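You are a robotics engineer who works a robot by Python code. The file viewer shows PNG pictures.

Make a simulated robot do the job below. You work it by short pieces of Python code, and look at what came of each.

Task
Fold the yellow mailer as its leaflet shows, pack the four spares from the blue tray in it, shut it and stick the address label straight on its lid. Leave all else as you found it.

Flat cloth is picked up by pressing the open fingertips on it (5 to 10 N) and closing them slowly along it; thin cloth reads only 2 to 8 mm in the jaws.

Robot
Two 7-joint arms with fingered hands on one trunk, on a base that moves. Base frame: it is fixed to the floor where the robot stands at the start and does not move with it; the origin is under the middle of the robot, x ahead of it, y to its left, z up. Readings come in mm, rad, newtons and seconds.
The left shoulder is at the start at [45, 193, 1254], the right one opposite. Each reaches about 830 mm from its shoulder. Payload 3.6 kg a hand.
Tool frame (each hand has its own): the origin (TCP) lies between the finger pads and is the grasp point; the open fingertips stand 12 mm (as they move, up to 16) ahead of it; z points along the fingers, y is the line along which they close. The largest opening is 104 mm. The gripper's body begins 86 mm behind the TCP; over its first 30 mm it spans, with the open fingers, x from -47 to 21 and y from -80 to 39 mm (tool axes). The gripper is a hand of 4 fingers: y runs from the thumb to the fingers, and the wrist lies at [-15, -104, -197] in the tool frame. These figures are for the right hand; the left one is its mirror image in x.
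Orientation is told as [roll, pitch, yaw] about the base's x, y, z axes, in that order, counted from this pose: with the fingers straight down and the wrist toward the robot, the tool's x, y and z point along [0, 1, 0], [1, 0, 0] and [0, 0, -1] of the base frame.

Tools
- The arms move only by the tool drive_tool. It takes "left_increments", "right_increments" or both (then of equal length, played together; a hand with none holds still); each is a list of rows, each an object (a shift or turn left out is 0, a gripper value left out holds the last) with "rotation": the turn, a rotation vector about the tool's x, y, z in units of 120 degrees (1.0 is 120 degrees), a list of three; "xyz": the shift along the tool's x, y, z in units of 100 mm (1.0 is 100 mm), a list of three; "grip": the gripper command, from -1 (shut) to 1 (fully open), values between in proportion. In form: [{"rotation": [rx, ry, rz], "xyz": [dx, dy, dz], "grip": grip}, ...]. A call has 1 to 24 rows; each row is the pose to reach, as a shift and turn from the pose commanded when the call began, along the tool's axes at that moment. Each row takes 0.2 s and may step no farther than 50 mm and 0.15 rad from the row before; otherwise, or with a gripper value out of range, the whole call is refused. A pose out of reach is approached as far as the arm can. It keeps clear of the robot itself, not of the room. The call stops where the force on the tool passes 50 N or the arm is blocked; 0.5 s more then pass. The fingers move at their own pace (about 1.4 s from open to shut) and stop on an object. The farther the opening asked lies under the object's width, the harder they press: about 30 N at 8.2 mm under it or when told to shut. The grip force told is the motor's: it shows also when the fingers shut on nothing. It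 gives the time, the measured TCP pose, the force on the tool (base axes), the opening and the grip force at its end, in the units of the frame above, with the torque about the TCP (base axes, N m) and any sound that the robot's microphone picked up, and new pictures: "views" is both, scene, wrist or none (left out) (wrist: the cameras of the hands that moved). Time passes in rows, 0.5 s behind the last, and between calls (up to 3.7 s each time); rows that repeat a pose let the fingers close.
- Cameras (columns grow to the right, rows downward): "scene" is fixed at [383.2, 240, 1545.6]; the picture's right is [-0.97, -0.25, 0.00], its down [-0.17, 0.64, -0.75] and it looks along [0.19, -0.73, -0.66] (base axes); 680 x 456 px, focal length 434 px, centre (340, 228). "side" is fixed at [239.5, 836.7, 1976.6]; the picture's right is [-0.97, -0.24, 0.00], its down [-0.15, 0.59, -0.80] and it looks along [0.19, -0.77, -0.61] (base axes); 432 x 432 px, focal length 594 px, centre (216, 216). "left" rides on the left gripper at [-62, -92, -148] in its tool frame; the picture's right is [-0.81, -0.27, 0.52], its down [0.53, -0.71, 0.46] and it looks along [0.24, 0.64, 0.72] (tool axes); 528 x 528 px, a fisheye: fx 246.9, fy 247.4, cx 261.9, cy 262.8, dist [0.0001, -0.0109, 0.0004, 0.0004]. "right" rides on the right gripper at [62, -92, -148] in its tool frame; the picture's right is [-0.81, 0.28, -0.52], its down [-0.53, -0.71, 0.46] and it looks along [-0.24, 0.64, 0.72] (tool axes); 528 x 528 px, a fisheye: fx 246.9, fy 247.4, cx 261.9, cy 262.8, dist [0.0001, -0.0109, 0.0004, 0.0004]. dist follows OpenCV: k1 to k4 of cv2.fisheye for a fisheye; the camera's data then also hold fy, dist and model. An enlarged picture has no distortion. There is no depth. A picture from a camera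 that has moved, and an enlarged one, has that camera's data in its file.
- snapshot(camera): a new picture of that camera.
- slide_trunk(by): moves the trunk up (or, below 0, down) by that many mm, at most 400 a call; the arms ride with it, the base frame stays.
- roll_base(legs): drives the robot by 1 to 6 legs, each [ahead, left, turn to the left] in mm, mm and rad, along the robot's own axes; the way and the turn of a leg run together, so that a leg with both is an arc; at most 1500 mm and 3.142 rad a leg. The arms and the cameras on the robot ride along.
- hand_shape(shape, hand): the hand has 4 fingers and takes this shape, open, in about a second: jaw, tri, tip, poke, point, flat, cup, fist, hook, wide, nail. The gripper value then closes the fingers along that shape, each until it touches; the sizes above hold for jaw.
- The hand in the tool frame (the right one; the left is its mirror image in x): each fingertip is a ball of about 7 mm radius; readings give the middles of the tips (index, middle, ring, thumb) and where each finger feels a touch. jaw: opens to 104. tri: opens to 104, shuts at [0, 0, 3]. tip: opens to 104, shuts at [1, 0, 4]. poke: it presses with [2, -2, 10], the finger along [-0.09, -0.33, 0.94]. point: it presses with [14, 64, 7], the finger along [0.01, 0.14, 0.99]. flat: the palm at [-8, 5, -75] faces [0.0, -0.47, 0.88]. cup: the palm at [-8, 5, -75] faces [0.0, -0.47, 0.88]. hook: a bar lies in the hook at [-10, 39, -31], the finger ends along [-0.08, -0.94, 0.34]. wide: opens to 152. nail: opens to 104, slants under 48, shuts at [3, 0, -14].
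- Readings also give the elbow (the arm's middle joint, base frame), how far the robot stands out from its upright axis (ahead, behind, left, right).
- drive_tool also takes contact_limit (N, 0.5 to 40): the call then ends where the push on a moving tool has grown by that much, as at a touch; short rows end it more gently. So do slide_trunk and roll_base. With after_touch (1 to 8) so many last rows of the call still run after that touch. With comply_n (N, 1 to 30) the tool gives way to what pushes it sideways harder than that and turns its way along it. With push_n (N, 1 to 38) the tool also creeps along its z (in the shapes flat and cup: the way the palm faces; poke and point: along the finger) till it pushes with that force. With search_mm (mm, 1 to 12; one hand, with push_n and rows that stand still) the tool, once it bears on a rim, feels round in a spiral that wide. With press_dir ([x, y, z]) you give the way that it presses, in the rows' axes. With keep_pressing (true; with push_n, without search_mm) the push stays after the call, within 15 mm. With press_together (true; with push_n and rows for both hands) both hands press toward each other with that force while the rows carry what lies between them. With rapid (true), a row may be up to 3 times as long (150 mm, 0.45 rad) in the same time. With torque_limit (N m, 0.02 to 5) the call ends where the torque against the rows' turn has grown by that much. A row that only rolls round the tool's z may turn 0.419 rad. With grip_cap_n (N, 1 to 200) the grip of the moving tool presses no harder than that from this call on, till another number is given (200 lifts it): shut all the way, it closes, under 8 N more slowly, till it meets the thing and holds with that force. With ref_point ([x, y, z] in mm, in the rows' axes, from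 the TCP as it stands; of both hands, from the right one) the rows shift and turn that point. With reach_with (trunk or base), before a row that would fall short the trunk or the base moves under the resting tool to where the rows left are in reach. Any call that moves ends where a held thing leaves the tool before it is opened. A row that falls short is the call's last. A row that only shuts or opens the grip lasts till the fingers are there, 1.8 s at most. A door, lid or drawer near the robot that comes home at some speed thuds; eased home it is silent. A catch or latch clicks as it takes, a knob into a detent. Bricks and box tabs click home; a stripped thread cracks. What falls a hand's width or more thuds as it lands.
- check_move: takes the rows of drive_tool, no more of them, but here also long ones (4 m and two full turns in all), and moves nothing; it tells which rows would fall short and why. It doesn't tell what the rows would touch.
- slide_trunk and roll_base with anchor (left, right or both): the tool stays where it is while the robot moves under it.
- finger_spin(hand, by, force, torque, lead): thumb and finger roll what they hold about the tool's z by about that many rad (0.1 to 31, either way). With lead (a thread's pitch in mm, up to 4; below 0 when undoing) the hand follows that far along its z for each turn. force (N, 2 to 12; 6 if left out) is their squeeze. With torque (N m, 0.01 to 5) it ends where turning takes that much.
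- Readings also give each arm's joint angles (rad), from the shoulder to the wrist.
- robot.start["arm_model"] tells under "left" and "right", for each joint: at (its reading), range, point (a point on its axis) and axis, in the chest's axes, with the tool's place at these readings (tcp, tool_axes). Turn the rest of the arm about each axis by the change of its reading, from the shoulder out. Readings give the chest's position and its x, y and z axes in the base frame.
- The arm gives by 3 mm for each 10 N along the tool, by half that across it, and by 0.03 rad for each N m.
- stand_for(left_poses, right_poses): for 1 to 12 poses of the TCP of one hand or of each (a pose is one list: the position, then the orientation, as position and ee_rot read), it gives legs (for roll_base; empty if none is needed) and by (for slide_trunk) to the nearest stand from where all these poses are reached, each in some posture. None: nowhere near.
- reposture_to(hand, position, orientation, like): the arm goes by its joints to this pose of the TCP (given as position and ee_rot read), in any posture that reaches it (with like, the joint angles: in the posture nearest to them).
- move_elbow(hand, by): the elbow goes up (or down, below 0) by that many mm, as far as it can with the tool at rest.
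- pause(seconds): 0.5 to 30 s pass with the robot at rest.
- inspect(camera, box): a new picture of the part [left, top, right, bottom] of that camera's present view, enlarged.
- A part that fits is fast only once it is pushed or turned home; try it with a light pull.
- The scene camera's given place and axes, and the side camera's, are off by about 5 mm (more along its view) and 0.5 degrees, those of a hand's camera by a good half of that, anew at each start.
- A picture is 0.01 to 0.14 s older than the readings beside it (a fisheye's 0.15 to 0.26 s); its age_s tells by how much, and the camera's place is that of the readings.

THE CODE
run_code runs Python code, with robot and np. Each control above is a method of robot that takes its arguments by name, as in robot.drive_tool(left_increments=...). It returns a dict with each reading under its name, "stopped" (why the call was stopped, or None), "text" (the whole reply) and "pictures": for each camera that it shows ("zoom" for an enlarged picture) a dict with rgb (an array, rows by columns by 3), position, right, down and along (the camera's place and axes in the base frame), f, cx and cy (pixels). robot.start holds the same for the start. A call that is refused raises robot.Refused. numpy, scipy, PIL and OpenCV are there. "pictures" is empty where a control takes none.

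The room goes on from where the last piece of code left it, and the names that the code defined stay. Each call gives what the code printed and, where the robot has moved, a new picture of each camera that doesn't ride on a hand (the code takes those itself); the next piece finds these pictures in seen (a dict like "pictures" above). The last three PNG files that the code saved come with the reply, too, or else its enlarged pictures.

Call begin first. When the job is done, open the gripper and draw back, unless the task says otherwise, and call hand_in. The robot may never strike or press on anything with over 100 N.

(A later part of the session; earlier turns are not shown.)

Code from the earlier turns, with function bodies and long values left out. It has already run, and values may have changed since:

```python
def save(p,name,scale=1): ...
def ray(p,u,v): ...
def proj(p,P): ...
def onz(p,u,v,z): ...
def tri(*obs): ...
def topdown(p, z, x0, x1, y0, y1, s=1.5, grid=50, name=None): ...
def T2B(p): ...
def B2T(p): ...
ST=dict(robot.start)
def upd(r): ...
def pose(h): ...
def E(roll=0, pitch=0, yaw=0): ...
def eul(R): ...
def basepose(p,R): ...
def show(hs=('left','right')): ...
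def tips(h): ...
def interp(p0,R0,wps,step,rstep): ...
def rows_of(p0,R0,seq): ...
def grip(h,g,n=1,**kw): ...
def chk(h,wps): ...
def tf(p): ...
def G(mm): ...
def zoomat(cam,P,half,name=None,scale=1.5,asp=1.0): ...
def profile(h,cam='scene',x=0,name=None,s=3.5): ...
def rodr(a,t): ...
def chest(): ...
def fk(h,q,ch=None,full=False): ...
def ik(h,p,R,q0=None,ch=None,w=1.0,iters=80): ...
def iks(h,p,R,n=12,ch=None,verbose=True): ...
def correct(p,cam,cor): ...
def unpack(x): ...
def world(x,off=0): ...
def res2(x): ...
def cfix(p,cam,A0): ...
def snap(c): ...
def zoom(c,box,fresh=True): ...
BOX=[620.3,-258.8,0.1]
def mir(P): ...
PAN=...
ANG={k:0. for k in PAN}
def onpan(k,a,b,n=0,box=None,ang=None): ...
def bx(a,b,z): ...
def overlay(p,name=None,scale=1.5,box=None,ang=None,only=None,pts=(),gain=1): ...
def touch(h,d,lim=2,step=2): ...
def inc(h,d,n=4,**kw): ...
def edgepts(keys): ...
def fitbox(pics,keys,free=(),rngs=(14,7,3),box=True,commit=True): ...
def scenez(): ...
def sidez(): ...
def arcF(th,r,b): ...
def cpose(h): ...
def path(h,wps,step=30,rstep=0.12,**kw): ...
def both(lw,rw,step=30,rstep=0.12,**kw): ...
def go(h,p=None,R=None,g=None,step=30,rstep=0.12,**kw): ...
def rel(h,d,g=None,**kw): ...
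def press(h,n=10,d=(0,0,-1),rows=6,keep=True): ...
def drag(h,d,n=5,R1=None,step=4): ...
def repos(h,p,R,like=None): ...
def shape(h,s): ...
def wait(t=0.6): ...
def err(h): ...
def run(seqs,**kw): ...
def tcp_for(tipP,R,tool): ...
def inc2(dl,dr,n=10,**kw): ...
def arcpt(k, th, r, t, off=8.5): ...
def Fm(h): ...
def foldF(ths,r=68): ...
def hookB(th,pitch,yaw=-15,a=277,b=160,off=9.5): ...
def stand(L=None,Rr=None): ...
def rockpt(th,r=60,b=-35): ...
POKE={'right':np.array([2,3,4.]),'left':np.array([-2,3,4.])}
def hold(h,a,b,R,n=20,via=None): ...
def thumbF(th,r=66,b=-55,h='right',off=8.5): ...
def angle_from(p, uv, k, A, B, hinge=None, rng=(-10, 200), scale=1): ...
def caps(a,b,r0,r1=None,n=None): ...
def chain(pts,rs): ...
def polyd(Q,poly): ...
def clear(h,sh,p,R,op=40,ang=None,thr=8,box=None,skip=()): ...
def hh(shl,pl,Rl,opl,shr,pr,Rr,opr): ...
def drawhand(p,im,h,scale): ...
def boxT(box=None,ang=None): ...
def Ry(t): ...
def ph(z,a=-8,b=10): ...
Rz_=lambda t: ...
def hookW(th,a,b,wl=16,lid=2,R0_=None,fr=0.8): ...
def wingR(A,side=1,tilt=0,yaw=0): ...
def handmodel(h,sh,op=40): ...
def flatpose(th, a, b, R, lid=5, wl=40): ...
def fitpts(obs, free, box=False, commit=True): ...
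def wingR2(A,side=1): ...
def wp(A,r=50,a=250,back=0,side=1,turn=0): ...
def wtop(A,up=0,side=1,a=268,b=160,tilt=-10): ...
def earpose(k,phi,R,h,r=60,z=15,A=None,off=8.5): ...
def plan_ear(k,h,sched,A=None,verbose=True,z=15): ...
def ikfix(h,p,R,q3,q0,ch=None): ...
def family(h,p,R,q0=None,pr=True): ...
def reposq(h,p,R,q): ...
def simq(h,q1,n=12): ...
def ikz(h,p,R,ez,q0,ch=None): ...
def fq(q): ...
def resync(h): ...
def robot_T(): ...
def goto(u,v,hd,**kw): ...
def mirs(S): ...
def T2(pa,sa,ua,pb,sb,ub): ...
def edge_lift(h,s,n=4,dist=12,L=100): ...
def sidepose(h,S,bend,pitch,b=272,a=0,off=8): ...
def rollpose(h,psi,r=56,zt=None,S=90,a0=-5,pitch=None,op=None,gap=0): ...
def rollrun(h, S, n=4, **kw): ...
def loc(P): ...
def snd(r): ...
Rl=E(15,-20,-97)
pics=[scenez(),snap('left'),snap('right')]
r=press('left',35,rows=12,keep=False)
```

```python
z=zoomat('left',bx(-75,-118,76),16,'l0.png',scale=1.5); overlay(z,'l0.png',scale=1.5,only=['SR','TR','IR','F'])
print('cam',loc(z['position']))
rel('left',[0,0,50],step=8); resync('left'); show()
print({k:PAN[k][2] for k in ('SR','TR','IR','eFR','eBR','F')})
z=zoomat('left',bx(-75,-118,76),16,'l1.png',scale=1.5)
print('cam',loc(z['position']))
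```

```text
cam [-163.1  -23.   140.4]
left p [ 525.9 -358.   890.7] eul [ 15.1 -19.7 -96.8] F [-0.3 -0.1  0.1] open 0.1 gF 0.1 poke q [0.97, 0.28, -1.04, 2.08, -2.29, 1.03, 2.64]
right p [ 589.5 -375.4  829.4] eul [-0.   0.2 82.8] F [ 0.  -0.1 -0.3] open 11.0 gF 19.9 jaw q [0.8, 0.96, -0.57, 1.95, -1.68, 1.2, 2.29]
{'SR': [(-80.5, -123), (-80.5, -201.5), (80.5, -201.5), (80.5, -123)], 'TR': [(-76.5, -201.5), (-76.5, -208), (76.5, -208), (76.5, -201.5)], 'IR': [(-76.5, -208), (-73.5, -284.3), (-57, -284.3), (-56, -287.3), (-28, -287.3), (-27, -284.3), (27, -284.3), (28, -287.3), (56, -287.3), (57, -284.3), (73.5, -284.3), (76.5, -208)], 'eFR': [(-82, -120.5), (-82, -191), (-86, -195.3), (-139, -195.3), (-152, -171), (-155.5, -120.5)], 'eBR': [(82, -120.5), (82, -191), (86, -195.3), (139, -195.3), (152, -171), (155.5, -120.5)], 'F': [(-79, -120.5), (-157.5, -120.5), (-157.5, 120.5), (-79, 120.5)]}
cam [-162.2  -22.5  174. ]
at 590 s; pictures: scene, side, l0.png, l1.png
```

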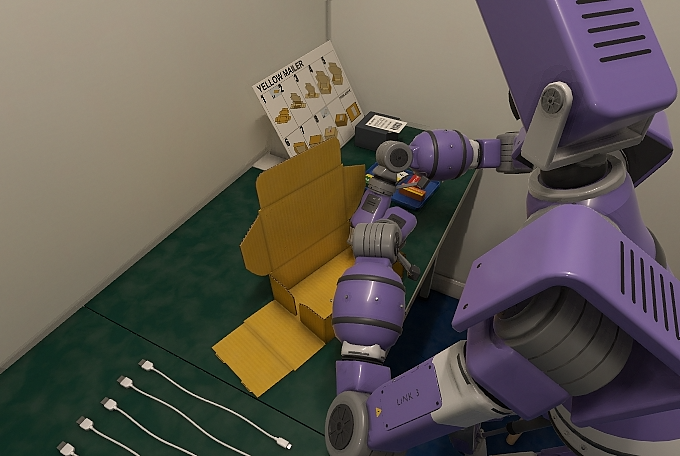

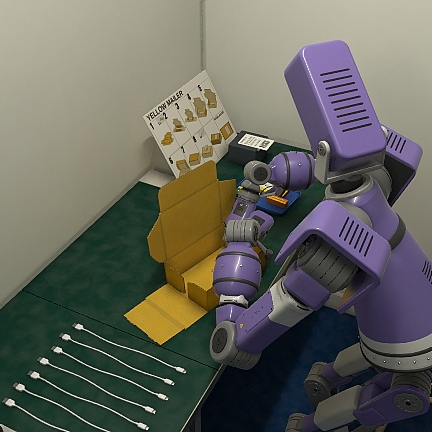

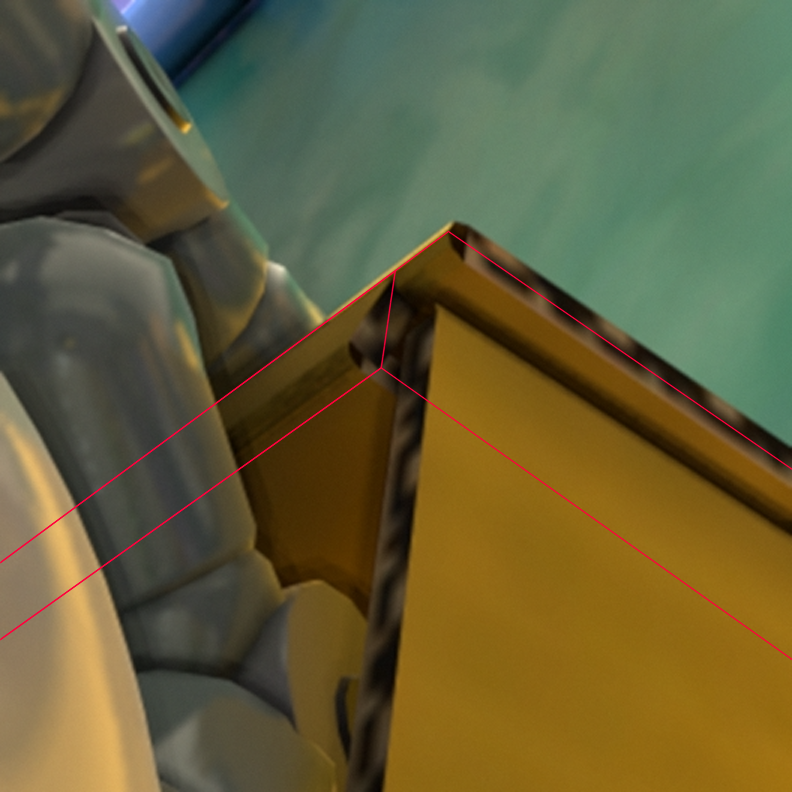

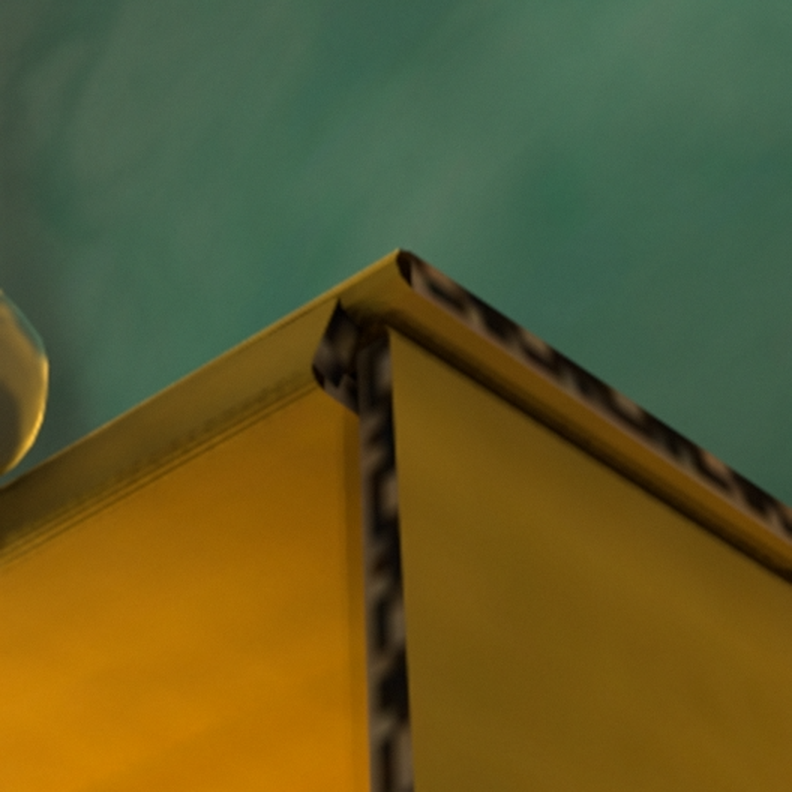

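```python
Rl=E(0,-14,-97-10)
p=tcp_for(bx(5,28,60),Rl,POKE['left'])
wl=[(cpose('left')[0]+[0,0,25],cpose('left')[1]),(p+[0,0,55],Rl),(p,Rl)]
print(chk('left',wl))
path('left',wl); show('left')
pics=[scenez(),snap('left'),snap('right')]
fitbox(pics,['base','SL','IL','SR','lid','tuck'],free=('B',),commit=True)
z=zoomat('left',bx(-42,-117,3),22,'l0.png',scale=1.6); print(loc(z['position']))
z=zoomat('left',bx(-42,117,0),22,'l1.png',scale=1.5)
z=zoomat('left',bx(-42,285,0),22,'l2.png',scale=1.5)
```

```text
every row is in reach
left fingertips at the last pose, as now bent (base frame): [[552.0, -357.0, 861.0], [570.0, -349.0, 909.0], [586.0, -353.0, 916.0], [556.0, -344.0, 903.0]]
left p [ 618.5 -225.2  862. ] eul [  -0.1  -14.3 -107. ] F [ 0.  -0.5 -0.4] open 0.1 gF 0.0 poke q [1.21, 0.39, -0.87, 1.55, -1.55, 1.36, 2.04]
fit [ 605.7 -251.8  -16.3   85.4] n [39, 11, 12] rms 0.73
[-52.1 152.1 178.6]
Traceback (most recent call last):
  File "code107", line 10, in <module>
    z=zoomat('left',bx(-42,285,0),22,'l2.png',scale=1.5)
  File "code10", line 14, in zoomat
    z=zoom(cam,box)
  File "code17", line 19, in zoom
    return cfix(tf(robot.inspect(camera=c,box=[int(x) for x in box])['pictures']['zoom']),c,_A0[c])
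                   ~~~~~~~~~~~~~^^^^^^^^^^^^^^^^^^^^^^^^^^^^^^^^^^^^
Refused: 564 is not a number from 0 to 528
at 592 s; pictures: scene, side, l0.png, l1.png
```

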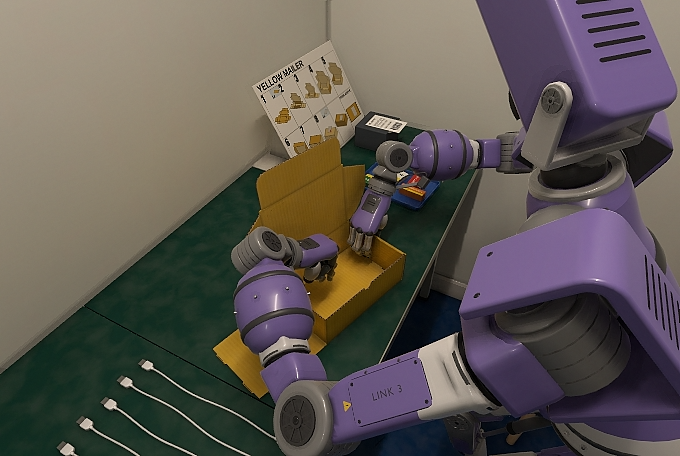

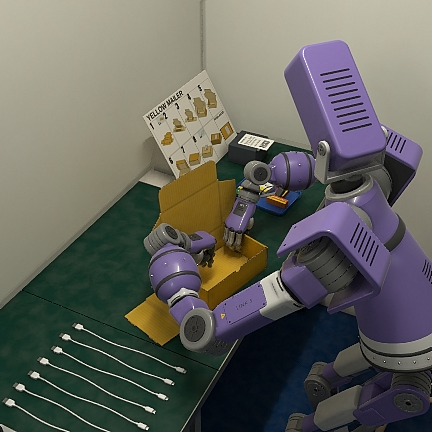

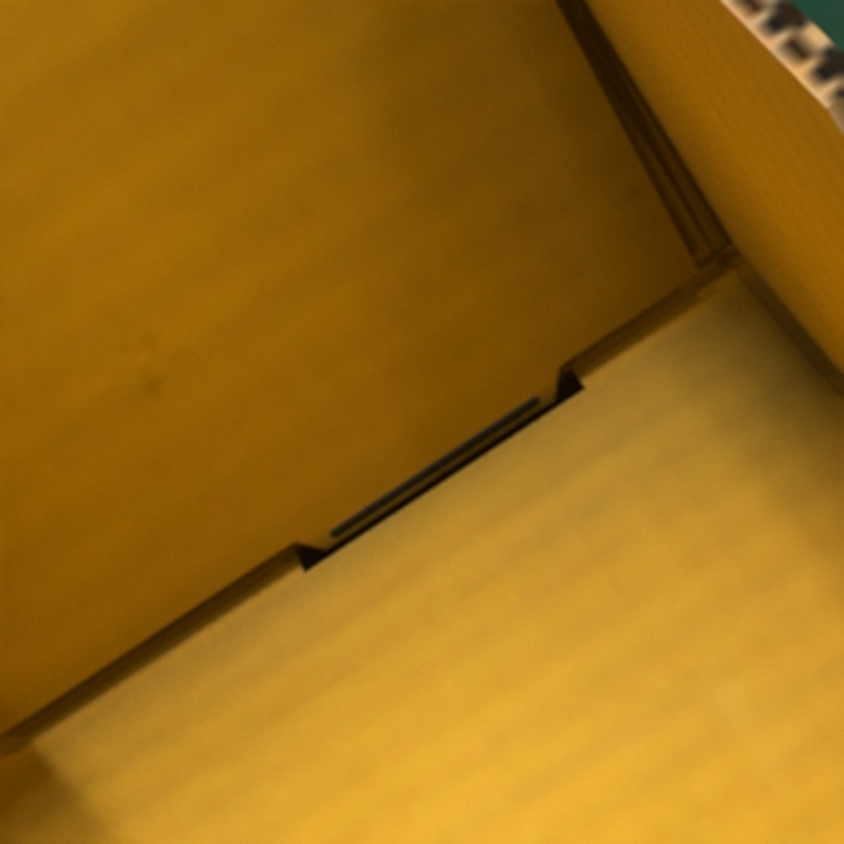

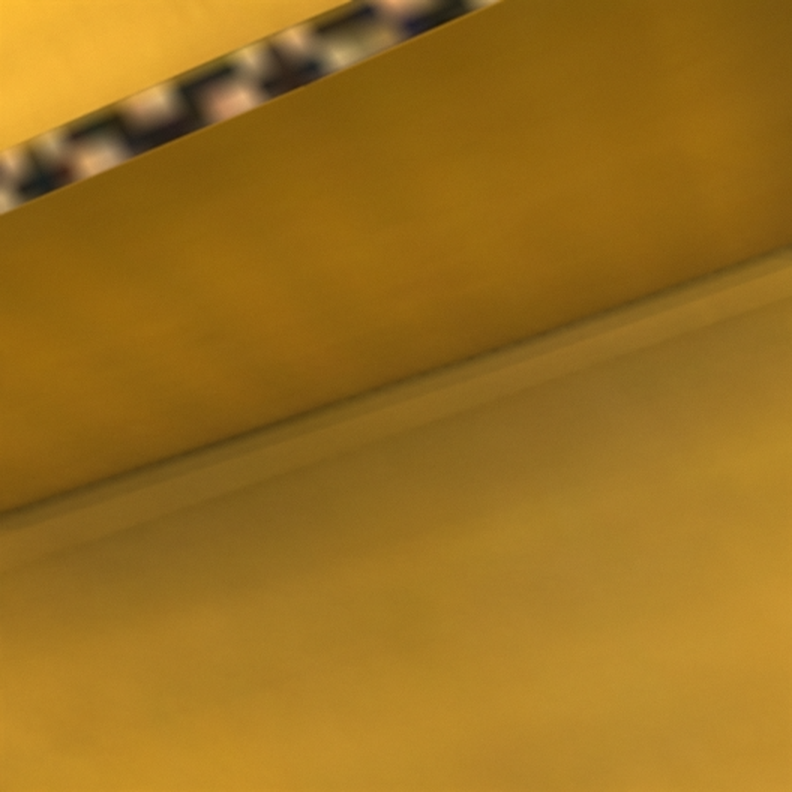

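```python
z=zoomat('right',bx(-42,117,0),25,'r1.png',scale=1.5)
p0,R0=cpose('left')
eb_=boxT()['base'][0][:,1]; ea_=boxT()['base'][0][:,0]
wl=[(p0+[0,0,55],R0),(p0+[0,0,55]+eb_*200-ea_*30,R0),(p0+[0,0,-20]+eb_*200-ea_*30,R0)]
print(chk('left',wl)); print([clear('left','poke',p,R,0) for p,R in wl])
```

```text
every row is in reach
left fingertips at the last pose, as now bent (base frame): [[626.0, -168.0, 846.0], [644.0, -160.0, 894.0], [660.0, -164.0, 901.0], [630.0, -155.0, 888.0]]
[{}, {}, {}]
at 592 s; pictures: scene, side, r1.png
```

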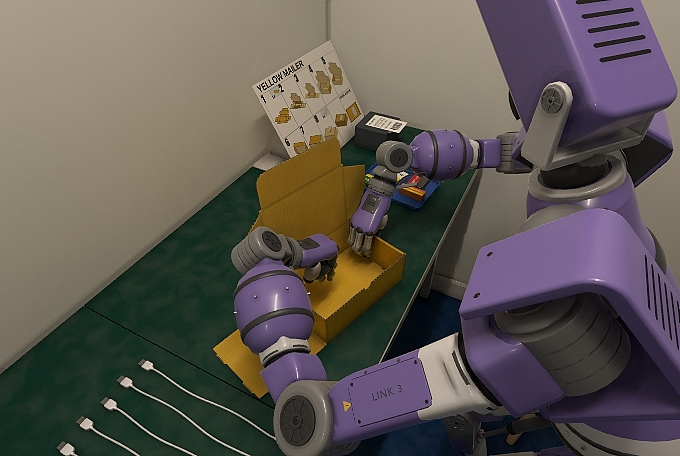

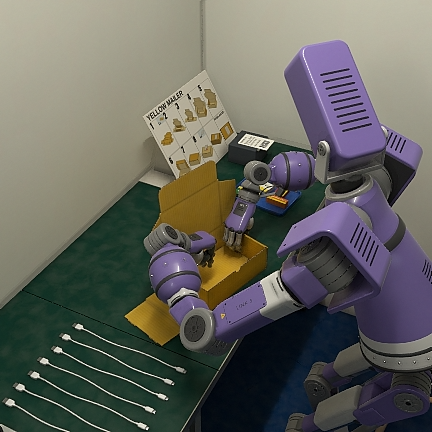

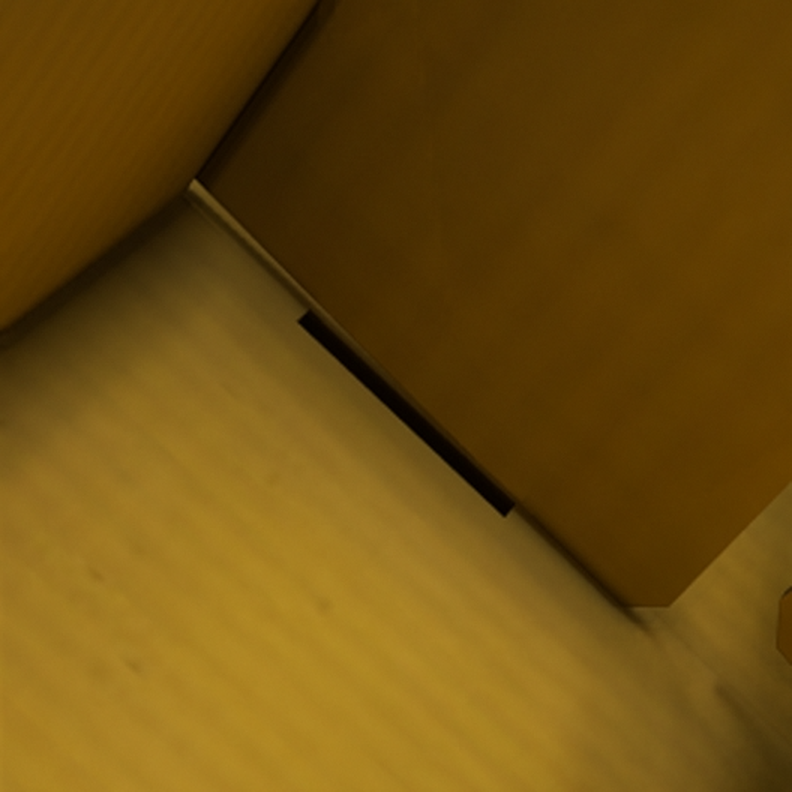

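```python
path('left',wl); show('left')
z=zoomat('left',bx(-42,285,0),22,'l1.png',scale=1.6); print(loc(z['position']))
overlay(z,'l2.png',scale=1.6,only=['IL'])
```

```text
left p [645.9 -27.6 843.4] eul [  -0.1  -14.3 -107. ] F [-0.6  0.7  0. ] open 0.1 gF 0.0 poke q [1.19, 0.69, -0.72, 1.31, -1.33, 1.58, 1.6]
[-81.9 349.9 158.5]
at 595 s; pictures: scene, side, l1.png, l2.png
```

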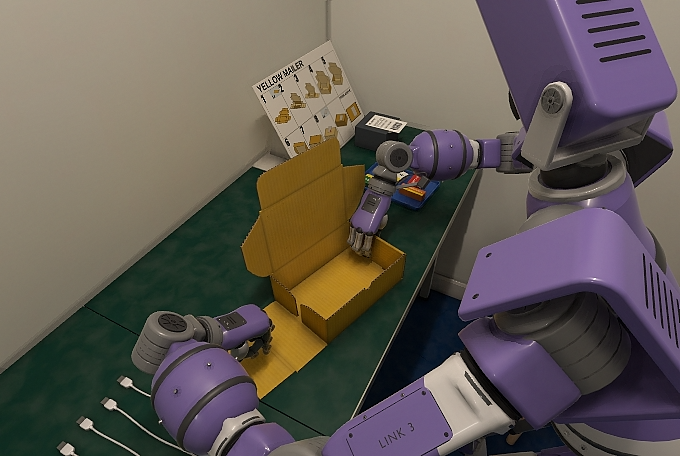

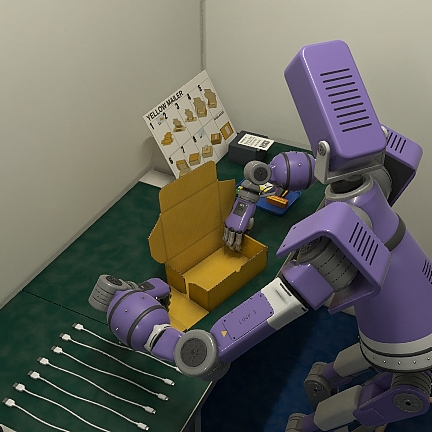

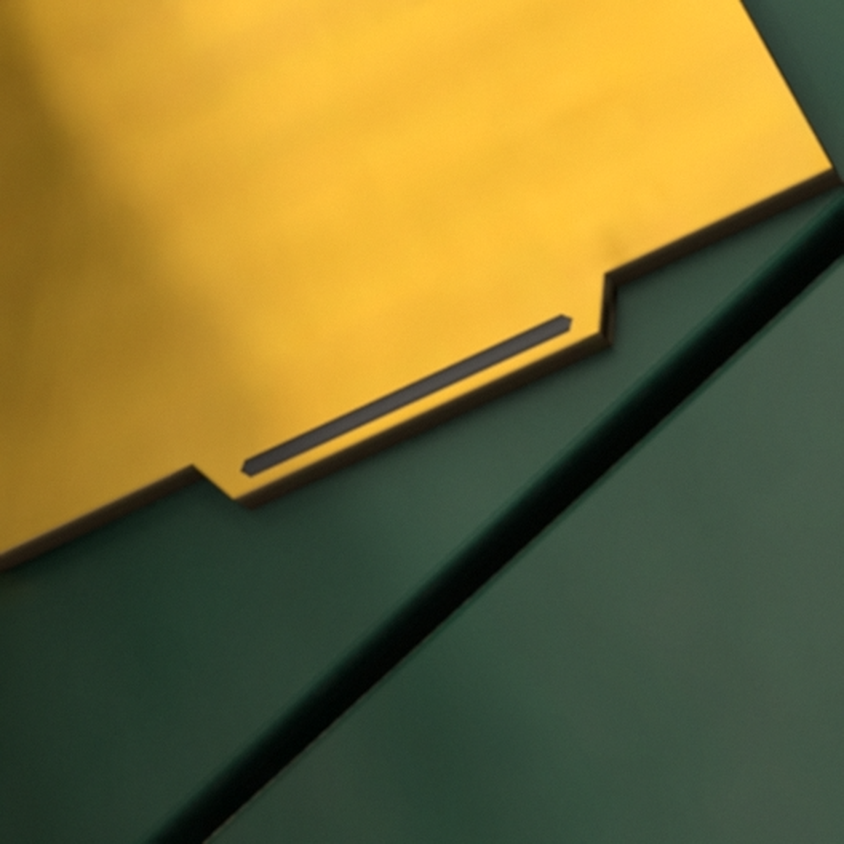

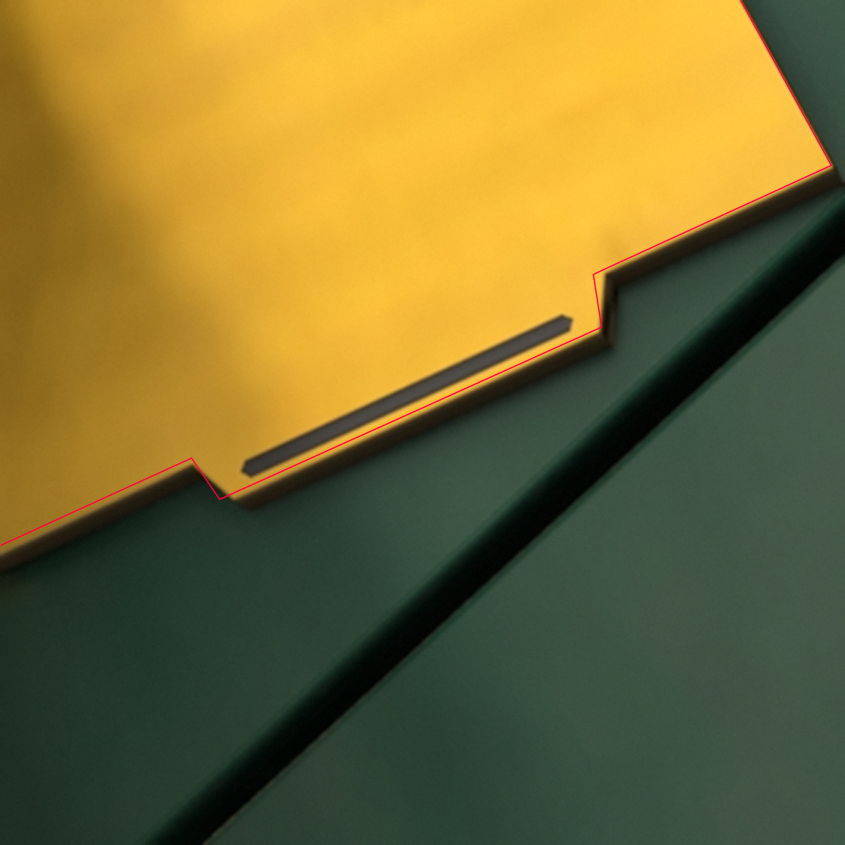

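```python
p0,R0=cpose('left')
Rl=E(0,-20,-90+BOX[2])
hold('left',0,15,Rl,n=15,via=[(p0+[0,0,75],R0),(tcp_for(bx(0,15,115),Rl,POKE['left']),Rl)])
for pit in (0,-15,-25,-30):
    R=E(0,pit,90+BOX[2]); p=bx(5,-119.5,18)
    print(pit,clear('right','jaw',p,R,12,thr=10), hh('poke',*pose('left'),0,'jaw',p,R,12), chk('right',[(p,R)]))
```

```text
STOPPED: stopped in row 7 (left hand): the force on the tool changed by as much as was asked; the commanded pose now li
left p [ 610.7 -238.1  811.8] eul [   0.1  -20.7 -106.4] F [-2.4  1.4 16.2] open 0.1 gF 0.1 poke q [1.1, 0.36, -0.87, 1.42, -1.49, 1.27, 1.84]
[[-5.1, 3.5, 11.4], None, None, None]
0 {'index-eBR': 4, 'index-eFR': -2, 'index-SR': 7, 'index-IR': 1, 'itip-base': 6, 'itip-eBR': 4, 'itip-eFR': -2, 'itip-SR': 7, 'itip-IR': 1, 'itip-table': 8, 'mid-base': 6, 'mid-eBR': 4, 'mid-SR': 9, 'mid-IR': 2, 'mid-table': 8, 'thumb-SR': 7, 'ttip-base': 9, 'ttip-eBR': 6, 'ttip-SR': 1, 'ttip-IR': 7, 'ttip-table': 8} 64 every row is in reach
right fingertips at the last pose, as now bent (base frame): [[480.0, -471.0, 817.0], [494.0, -481.0, 819.0], [509.0, -491.0, 821.0], [477.0, -491.0, 818.0]]
-15 {'index-eBR': 2, 'index-eFR': -6, 'index-SR': 3, 'index-TR': -2, 'index-IR': -3, 'itip-base': 10, 'itip-eBR': 2, 'itip-eFR': -4, 'itip-SR': 5, 'itip-IR': -2, 'mid-base': 10, 'mid-eBR': 4, 'mid-SR': 9, 'mid-TR': 4, 'mid-IR': 3, 'thumb-SR': 9, 'ttip-base': 6, 'ttip-eBR': 5, 'ttip-SR': 0, 'ttip-IR': 6, 'ttip-table': 5} 74 every row is in reach
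right fingertips at the last pose, as now bent (base frame): [[481.0, -471.0, 820.0], [494.0, -481.0, 822.0], [508.0, -491.0, 823.0], [478.0, -491.0, 816.0]]
-25 {'index-eBR': 0, 'index-eFR': -8, 'index-SR': -6, 'index-TR': -10, 'index-IR': -10, 'itip-eBR': 1, 'itip-eFR': -6, 'itip-SR': 3, 'itip-IR': -4, 'mid-eBR': -4, 'mid-SR': 0, 'mid-TR': -6, 'mid-IR': -6, 'ttip-base': 4, 'ttip-eBR': 4, 'ttip-eFR': 10, 'ttip-SR': -2, 'ttip-IR': 5, 'ttip-table': 3} 82 every row is in reach
right fingertips at the last pose, as now bent (base frame): [[480.0, -471.0, 823.0], [494.0, -482.0, 824.0], [508.0, -492.0, 825.0], [478.0, -490.0, 815.0]]
-30 {'index-eBR': 0, 'index-eFR': -7, 'index-SR': -10, 'index-TR': -10, 'index-IR': -10, 'itip-eBR': 0, 'itip-eFR': -6, 'itip-SR': 2, 'itip-IR': -5, 'mid-eBR': -7, 'mid-SR': -5, 'mid-TR': -9, 'mid-IR': -8, 'ttip-base': 2, 'ttip-eBR': 3, 'ttip-eFR': 9, 'ttip-SR': -2, 'ttip-IR': 4, 'ttip-table': 2} 86 every row is in reach
right fingertips at the last pose, as now bent (base frame): [[480.0, -472.0, 824.0], [494.0, -482.0, 824.0], [508.0, -492.0, 826.0], [478.0, -490.0, 815.0]]
at 602 s; pictures: scene, side
```

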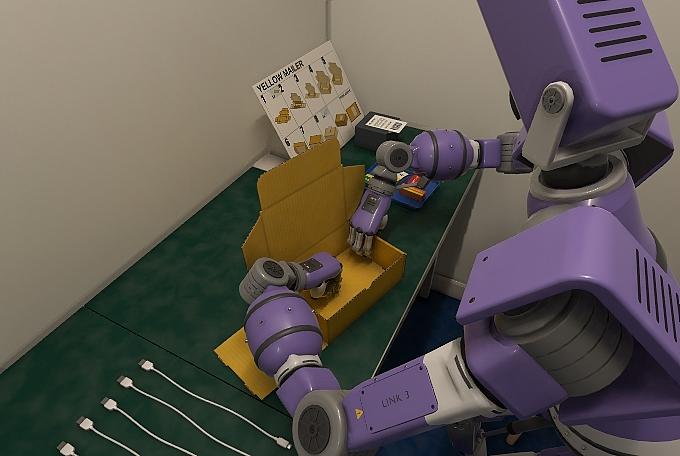

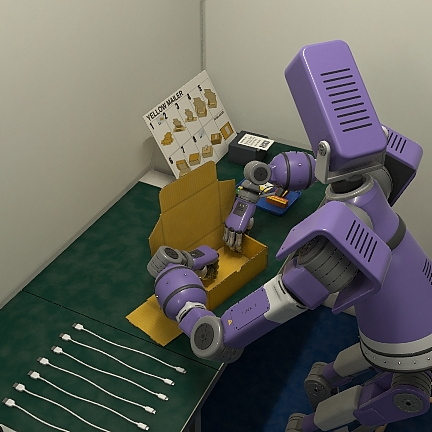

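```python
pics=[scenez(),snap('left'),snap('right')]
fitbox(pics,['base','SL','IL','SR','lid','tuck','F'],free=('B','F','SR'),commit=True)
z=zoomat('right',bx(-76,-118,77),12,'r1.png',scale=1.5); print(loc(z['position']))
overlay(z,'r2.png',scale=1.5,only=['SR','TR','IR'],pts=[onpan('F',-157.5,b) for b in (-120.5,-115,-110)])
z2=zoomat('scene',bx(-76,-118,60),30,'s1.png',scale=1.3)
```

```text
fit [ 603.9 -251.9  -15.7   85.3   91.3   89.6] n [37, 12, 25] rms 0.56
[ -28.3 -219.   170.4]
at 602 s; pictures: r1.png, r2.png, s1.png
```

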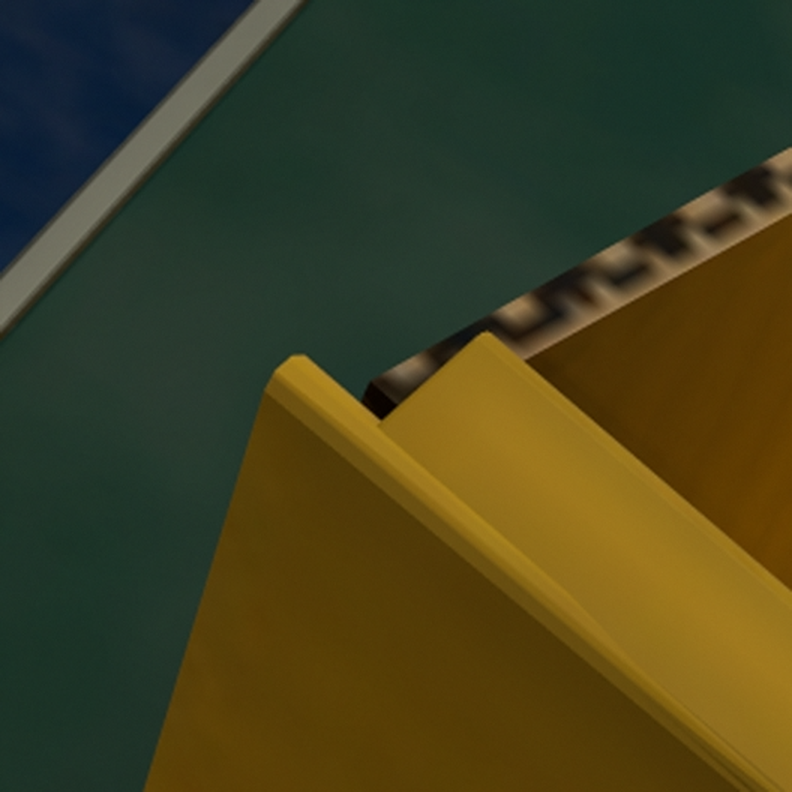

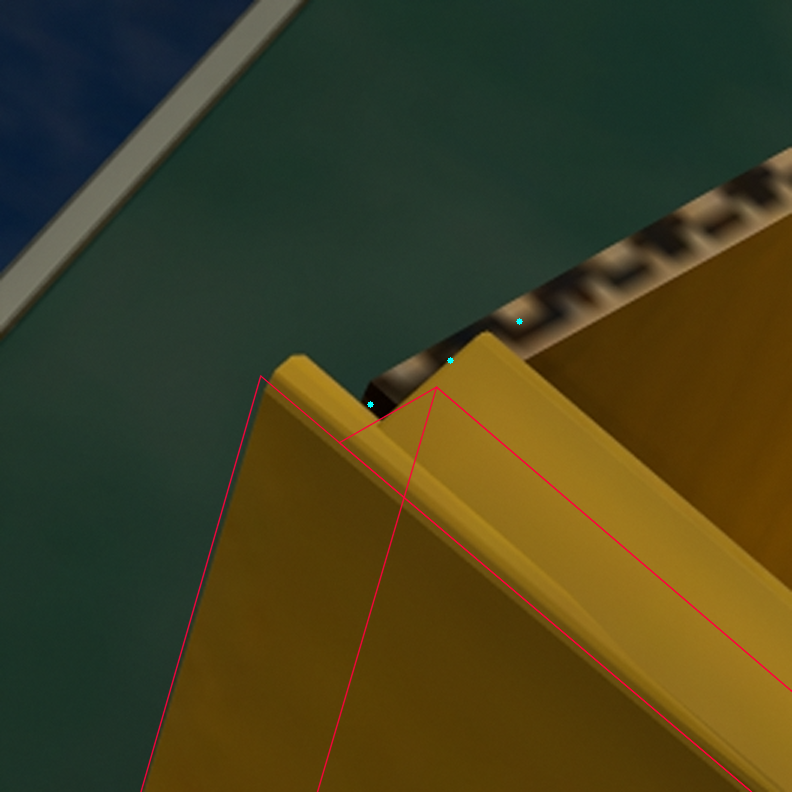

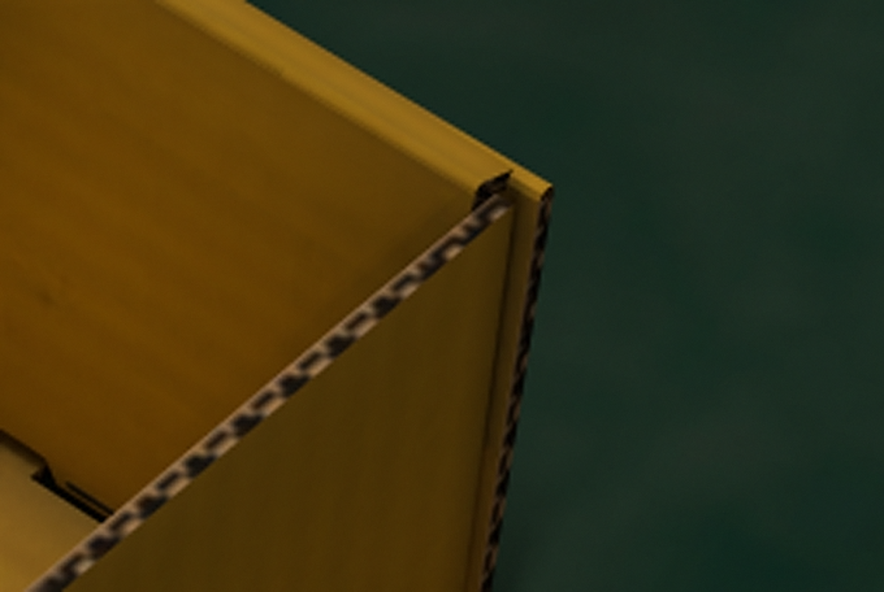

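```python
grip('right',G(18),n=2); resync('right')
R=E(0,0,90+BOX[2]); go('right',bx(15,-119,24),R,step=4,rstep=0.04); show('right')
r=grip('right',-1,n=2,grip_cap_n=10); snd(r); show('right'); print([loc(t) for t in tips('right')])
zoomat('left',bx(-42,-117,3),22,'l0.png',scale=1.3)
zoomat('right',bx(-76,-118,77),12,'r0.png',scale=1.2)
rel('left',[0,0,12],step=4); resync('left')
p=tcp_for(bx(-60,-20,77),Rl,POKE['left'])
print(clear('left','poke',p-ea_*14,Rl,0), hh('poke',p,Rl,0,'jaw',*pose('right'),12))
path('left',[(cpose('left')[0]+[0,0,55],Rl),(p,Rl)]); show()
fitbox([scenez(),snap('left'),snap('right')],['base','SL','IL','SR','lid','tuck','F'],free=('B','F','SR'),commit=True)
```

```text
right p [ 587.1 -369.   826.8] eul [-0.1  0.  74.3] F [-0.4 -1.1  0. ] open 15.4 gF 0.1 jaw q [0.74, 0.98, -0.55, 2.02, -1.78, 1.11, 2.47]
  sounds: []
right p [ 586.8 -371.3  826.7] eul [-0.1  0.1 74.3] F [-0.8 -2.8 -0.1] open 11.7 gF 9.9 jaw q [0.74, 0.98, -0.55, 2.02, -1.78, 1.12, 2.47]
[array([  10. , -109.6,   21.3]), array([  27. , -106.6,   20.9]), array([  43.2, -109.5,   24.8]), array([  15.6, -129.8,   22.2])]
{'index-F': 7, 'itip-F': -5} 47
left p [ 543.5 -252.9  880.4] eul [   0.   -19.9 -106.2] F [ 0.3  0.8 -0.9] open 0.1 gF 0.2 poke q [1.07, 0.48, -0.89, 1.87, -1.57, 1.23, 2.21]
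right p [ 586.4 -369.6  827.2] eul [ 0.   0.  74.3] F [0.4 0.8 0.1] open 10.5 gF 10.2 jaw q [0.74, 0.98, -0.55, 2.02, -1.78, 1.11, 2.47]
fit [ 604.5 -249.3  -15.9   85.4   91.1   90. ] n [44, 34, 15] rms 0.47
at 610 s; pictures: scene, side, l0.png, r0.png
```

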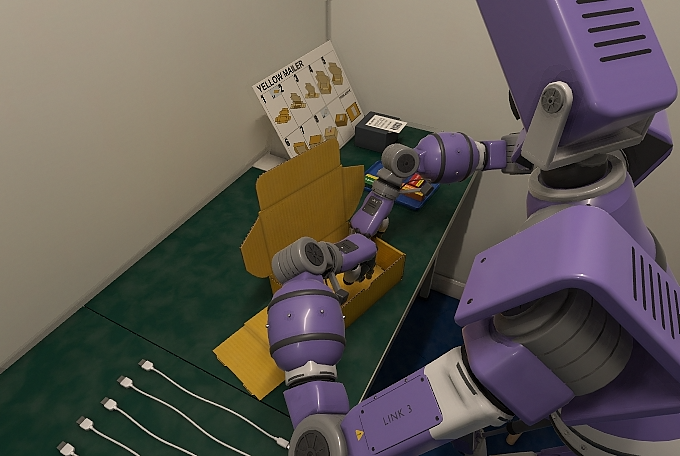

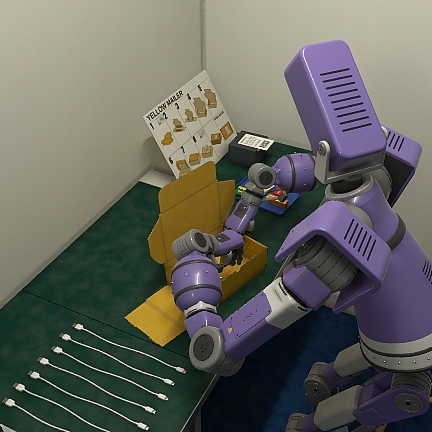

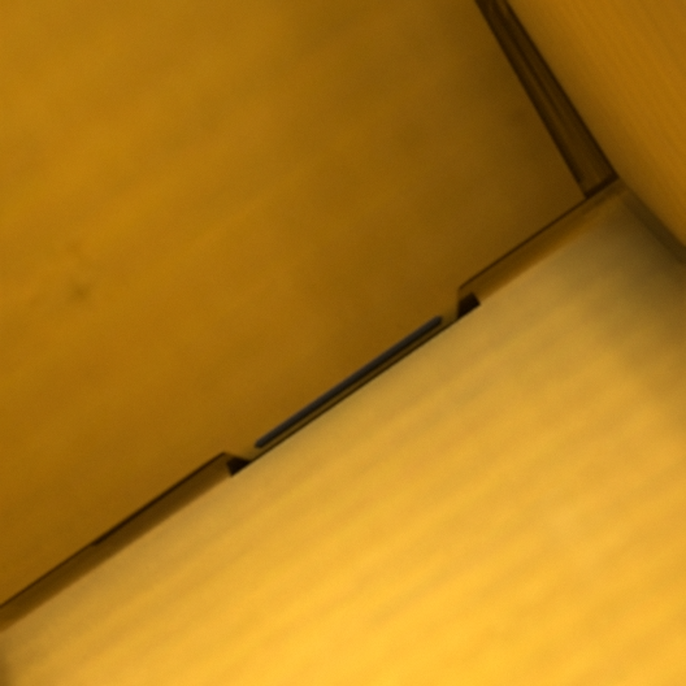

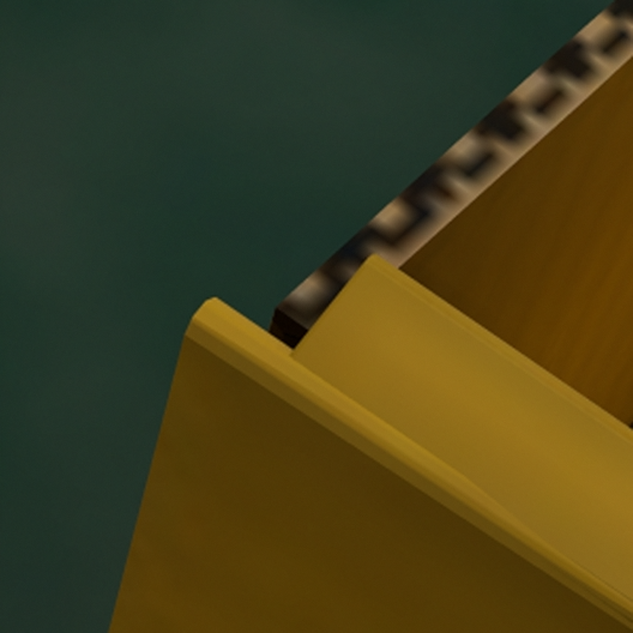

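```python
ea_=boxT()['base'][0][:,0]; eb_=boxT()['base'][0][:,1]
Rl2=E(10,-15,-90+BOX[2]); p=tcp_for(bx(-62,-92,78),Rl2,POKE['left'])
print(clear('left','poke',p,Rl2,0), hh('poke',p,Rl2,0,'jaw',*pose('right'),12))
go('left',p,Rl2,step=15)
for i in range(4):
    r=rel('left',-ea_*(5 if i==0 else 2.5),step=1.5,contact_limit=7); snd(r); print(loc(tips('left')[0]),Fm('left'),Fm('right'))
    if r['stopped']: break
zoomat('right',bx(-76,-118,77),20,'r0.png',scale=1.2)
```

```text
{'itip-F': 7} 26
  sounds: []
[-67.4 -91.7  78. ] [-0.9 -1.3 -0.1] [-0.2 -0.3  0.7]
  sounds: []
[-70.7 -92.3  75.7] [ 1.2 -0.2 -0.4] [0.  0.  1.6]
  sounds: []
[-72.  -91.9  78.4] [ 1.1 -0.9  0.6] [-1.1 -0.1  0.9]
  sounds: []
[-75.5 -92.5  77.7] [ 1.5 -1.3  0. ] [-1.1  0.3  0.9]
at 615 s; pictures: scene, side, r0.png
```

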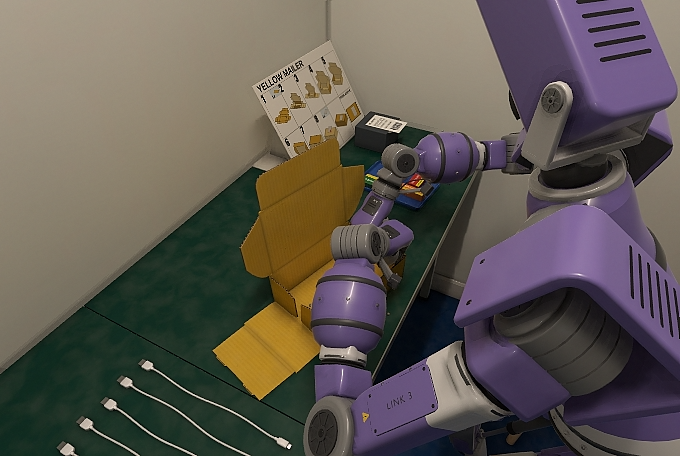

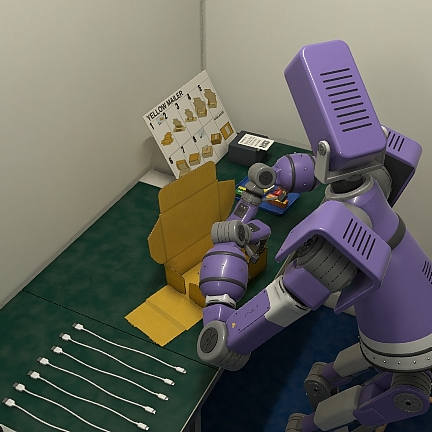

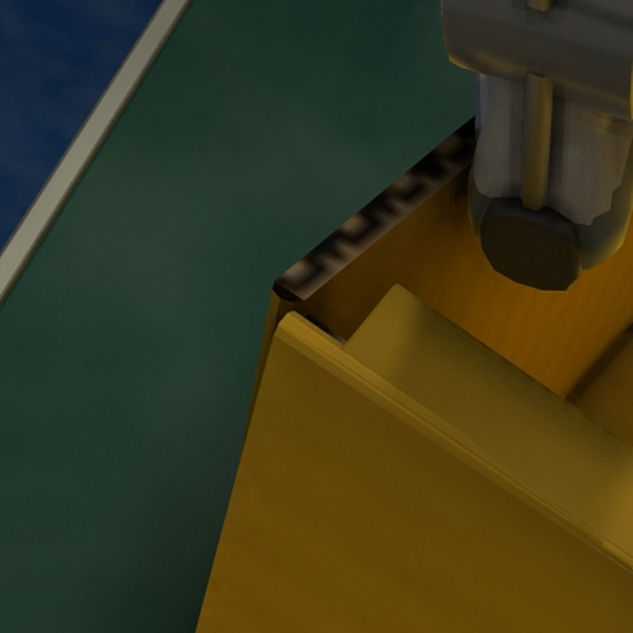

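```python
r=grip('right',-1,n=3,grip_cap_n=40); snd(r); show('right')
zoomat('right',bx(-76,-118,77),20,'r0.png',scale=1.0)
r=press('right',28,rows=12,keep=False); snd(r); show(); print([loc(t) for t in tips('right')])
zoomat('right',bx(-76,-118,77),20,'r1.png',scale=1.0)
save(snap('left'),'l1.png',1.2)
```

```text
sounds: []
right p [ 586.4 -369.7  828.4] eul [ 0.1  0.  74.4] F [-1.6 -0.1  0.9] open 5.7 gF 29.9 jaw q [0.74, 0.98, -0.55, 2.02, -1.78, 1.12, 2.47]
  sounds: []
left p [ 507.4 -317.1  883. ] eul [  10.   -15.1 -105.8] F [1.3 0.4 0.4] open 0.1 gF 0.1 poke q [1.05, 0.37, -1.02, 2.06, -1.99, 1.13, 2.47]
right p [ 587.3 -369.1  825.1] eul [-0.6 -0.3 74.3] F [-6.  -3.9 29. ] open 6.2 gF 30.0 jaw q [0.74, 0.97, -0.55, 2.01, -1.78, 1.1, 2.46]
[array([  11.1, -111. ,   20.4]), array([  25.8, -109.4,   20.8]), array([  43.2, -110. ,   22.7]), array([  16.3, -129. ,   20.1])]
at 618 s; pictures: scene, side, r0.png, r1.png, l1.png
```

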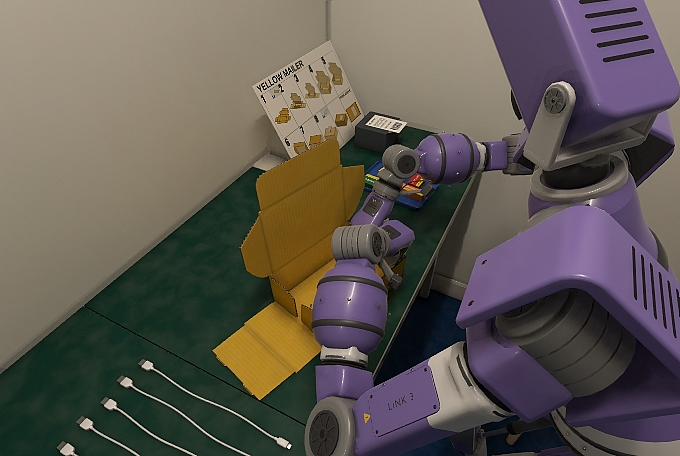

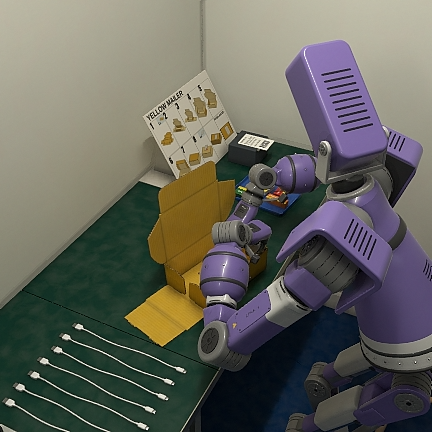

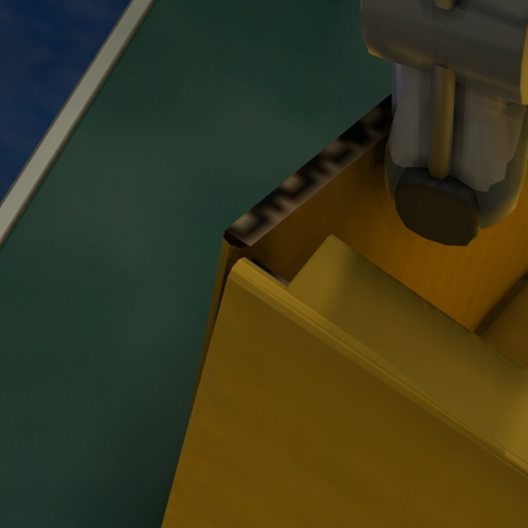

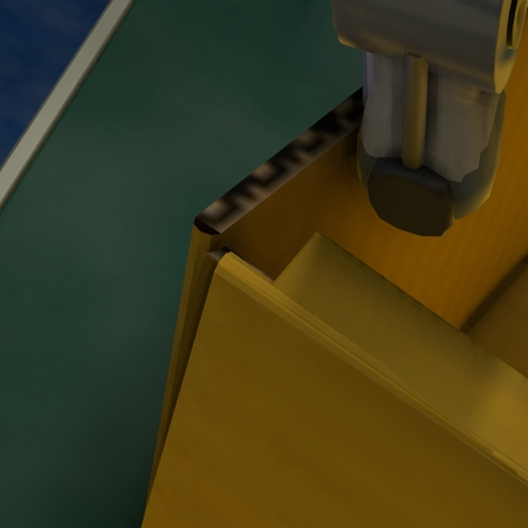

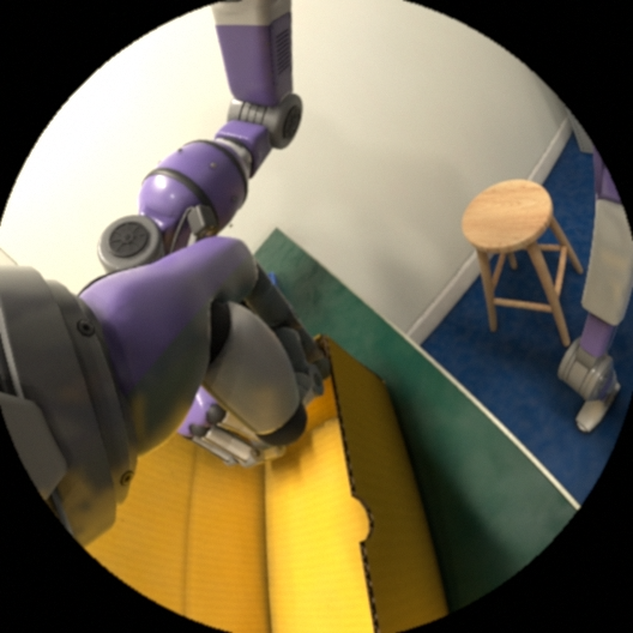

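```python
rel('right',[0,0,8],step=2); show('right')
r=grip('right',-1,n=2,grip_cap_n=10); show('right')
rel('left',ea_*12,step=3)
p0,R0=cpose('left')
Rl=E(0,0,-90+BOX[2])
wl=[(p0+[0,0,35],R0),(bx(10,119,135),Rl)]
print(chk('left',wl))
path('left',wl); shape('left','jaw'); grip('left',G(40)); show()
pics=[scenez(),snap('left'),snap('right')]
fitbox(pics,['base','SL','IL','SR','lid','tuck','F'],free=('B','F','SR'),commit=True)
ANG['eFL']=90
overlay(zoomat('left',bx(20,120,50),80),'l1.png',scale=1.5)
print(clear('left','jaw',bx(20,119,48),Rl,30))
```

```text
right p [ 587.2 -370.1  826.7] eul [-0.2 -0.3 74.5] F [-3.6 -0.2 13.4] open 5.9 gF 30.1 jaw q [0.74, 0.98, -0.55, 2.01, -1.78, 1.11, 2.46]
right p [ 587.4 -370.1  826.5] eul [-0.2 -0.3 74.4] F [-3.5 -0.5 11.9] open 7.5 gF 10.8 jaw q [0.74, 0.98, -0.55, 2.01, -1.78, 1.11, 2.46]
every row is in reach
left fingertips at the last pose, as now bent (base frame): [[598.0, -278.0, 934.0], [610.0, -279.0, 985.0], [626.0, -284.0, 993.0], [597.0, -272.0, 978.0]]
left p [ 646.9 -137.4  935.9] eul [   0.1   -0.1 -105.9] F [-0.2 -0.2  0. ] open 39.6 gF 0.0 jaw q [1.41, 0.53, -0.84, 1.64, -1.55, 1.58, 2.18]
right p [ 587.9 -368.6  825.1] eul [-0.2 -0.2 74.3] F [-1.7  1.6 11.7] open 8.6 gF 9.6 jaw q [0.74, 0.97, -0.55, 2.01, -1.78, 1.11, 2.46]
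fit [ 605.1 -249.5  -16.2   85.4   87.1   89.2] n [28, 56, 33] rms 0.61
{'wrist-wL': 4}
at 626 s; pictures: scene, side, l1.png
```

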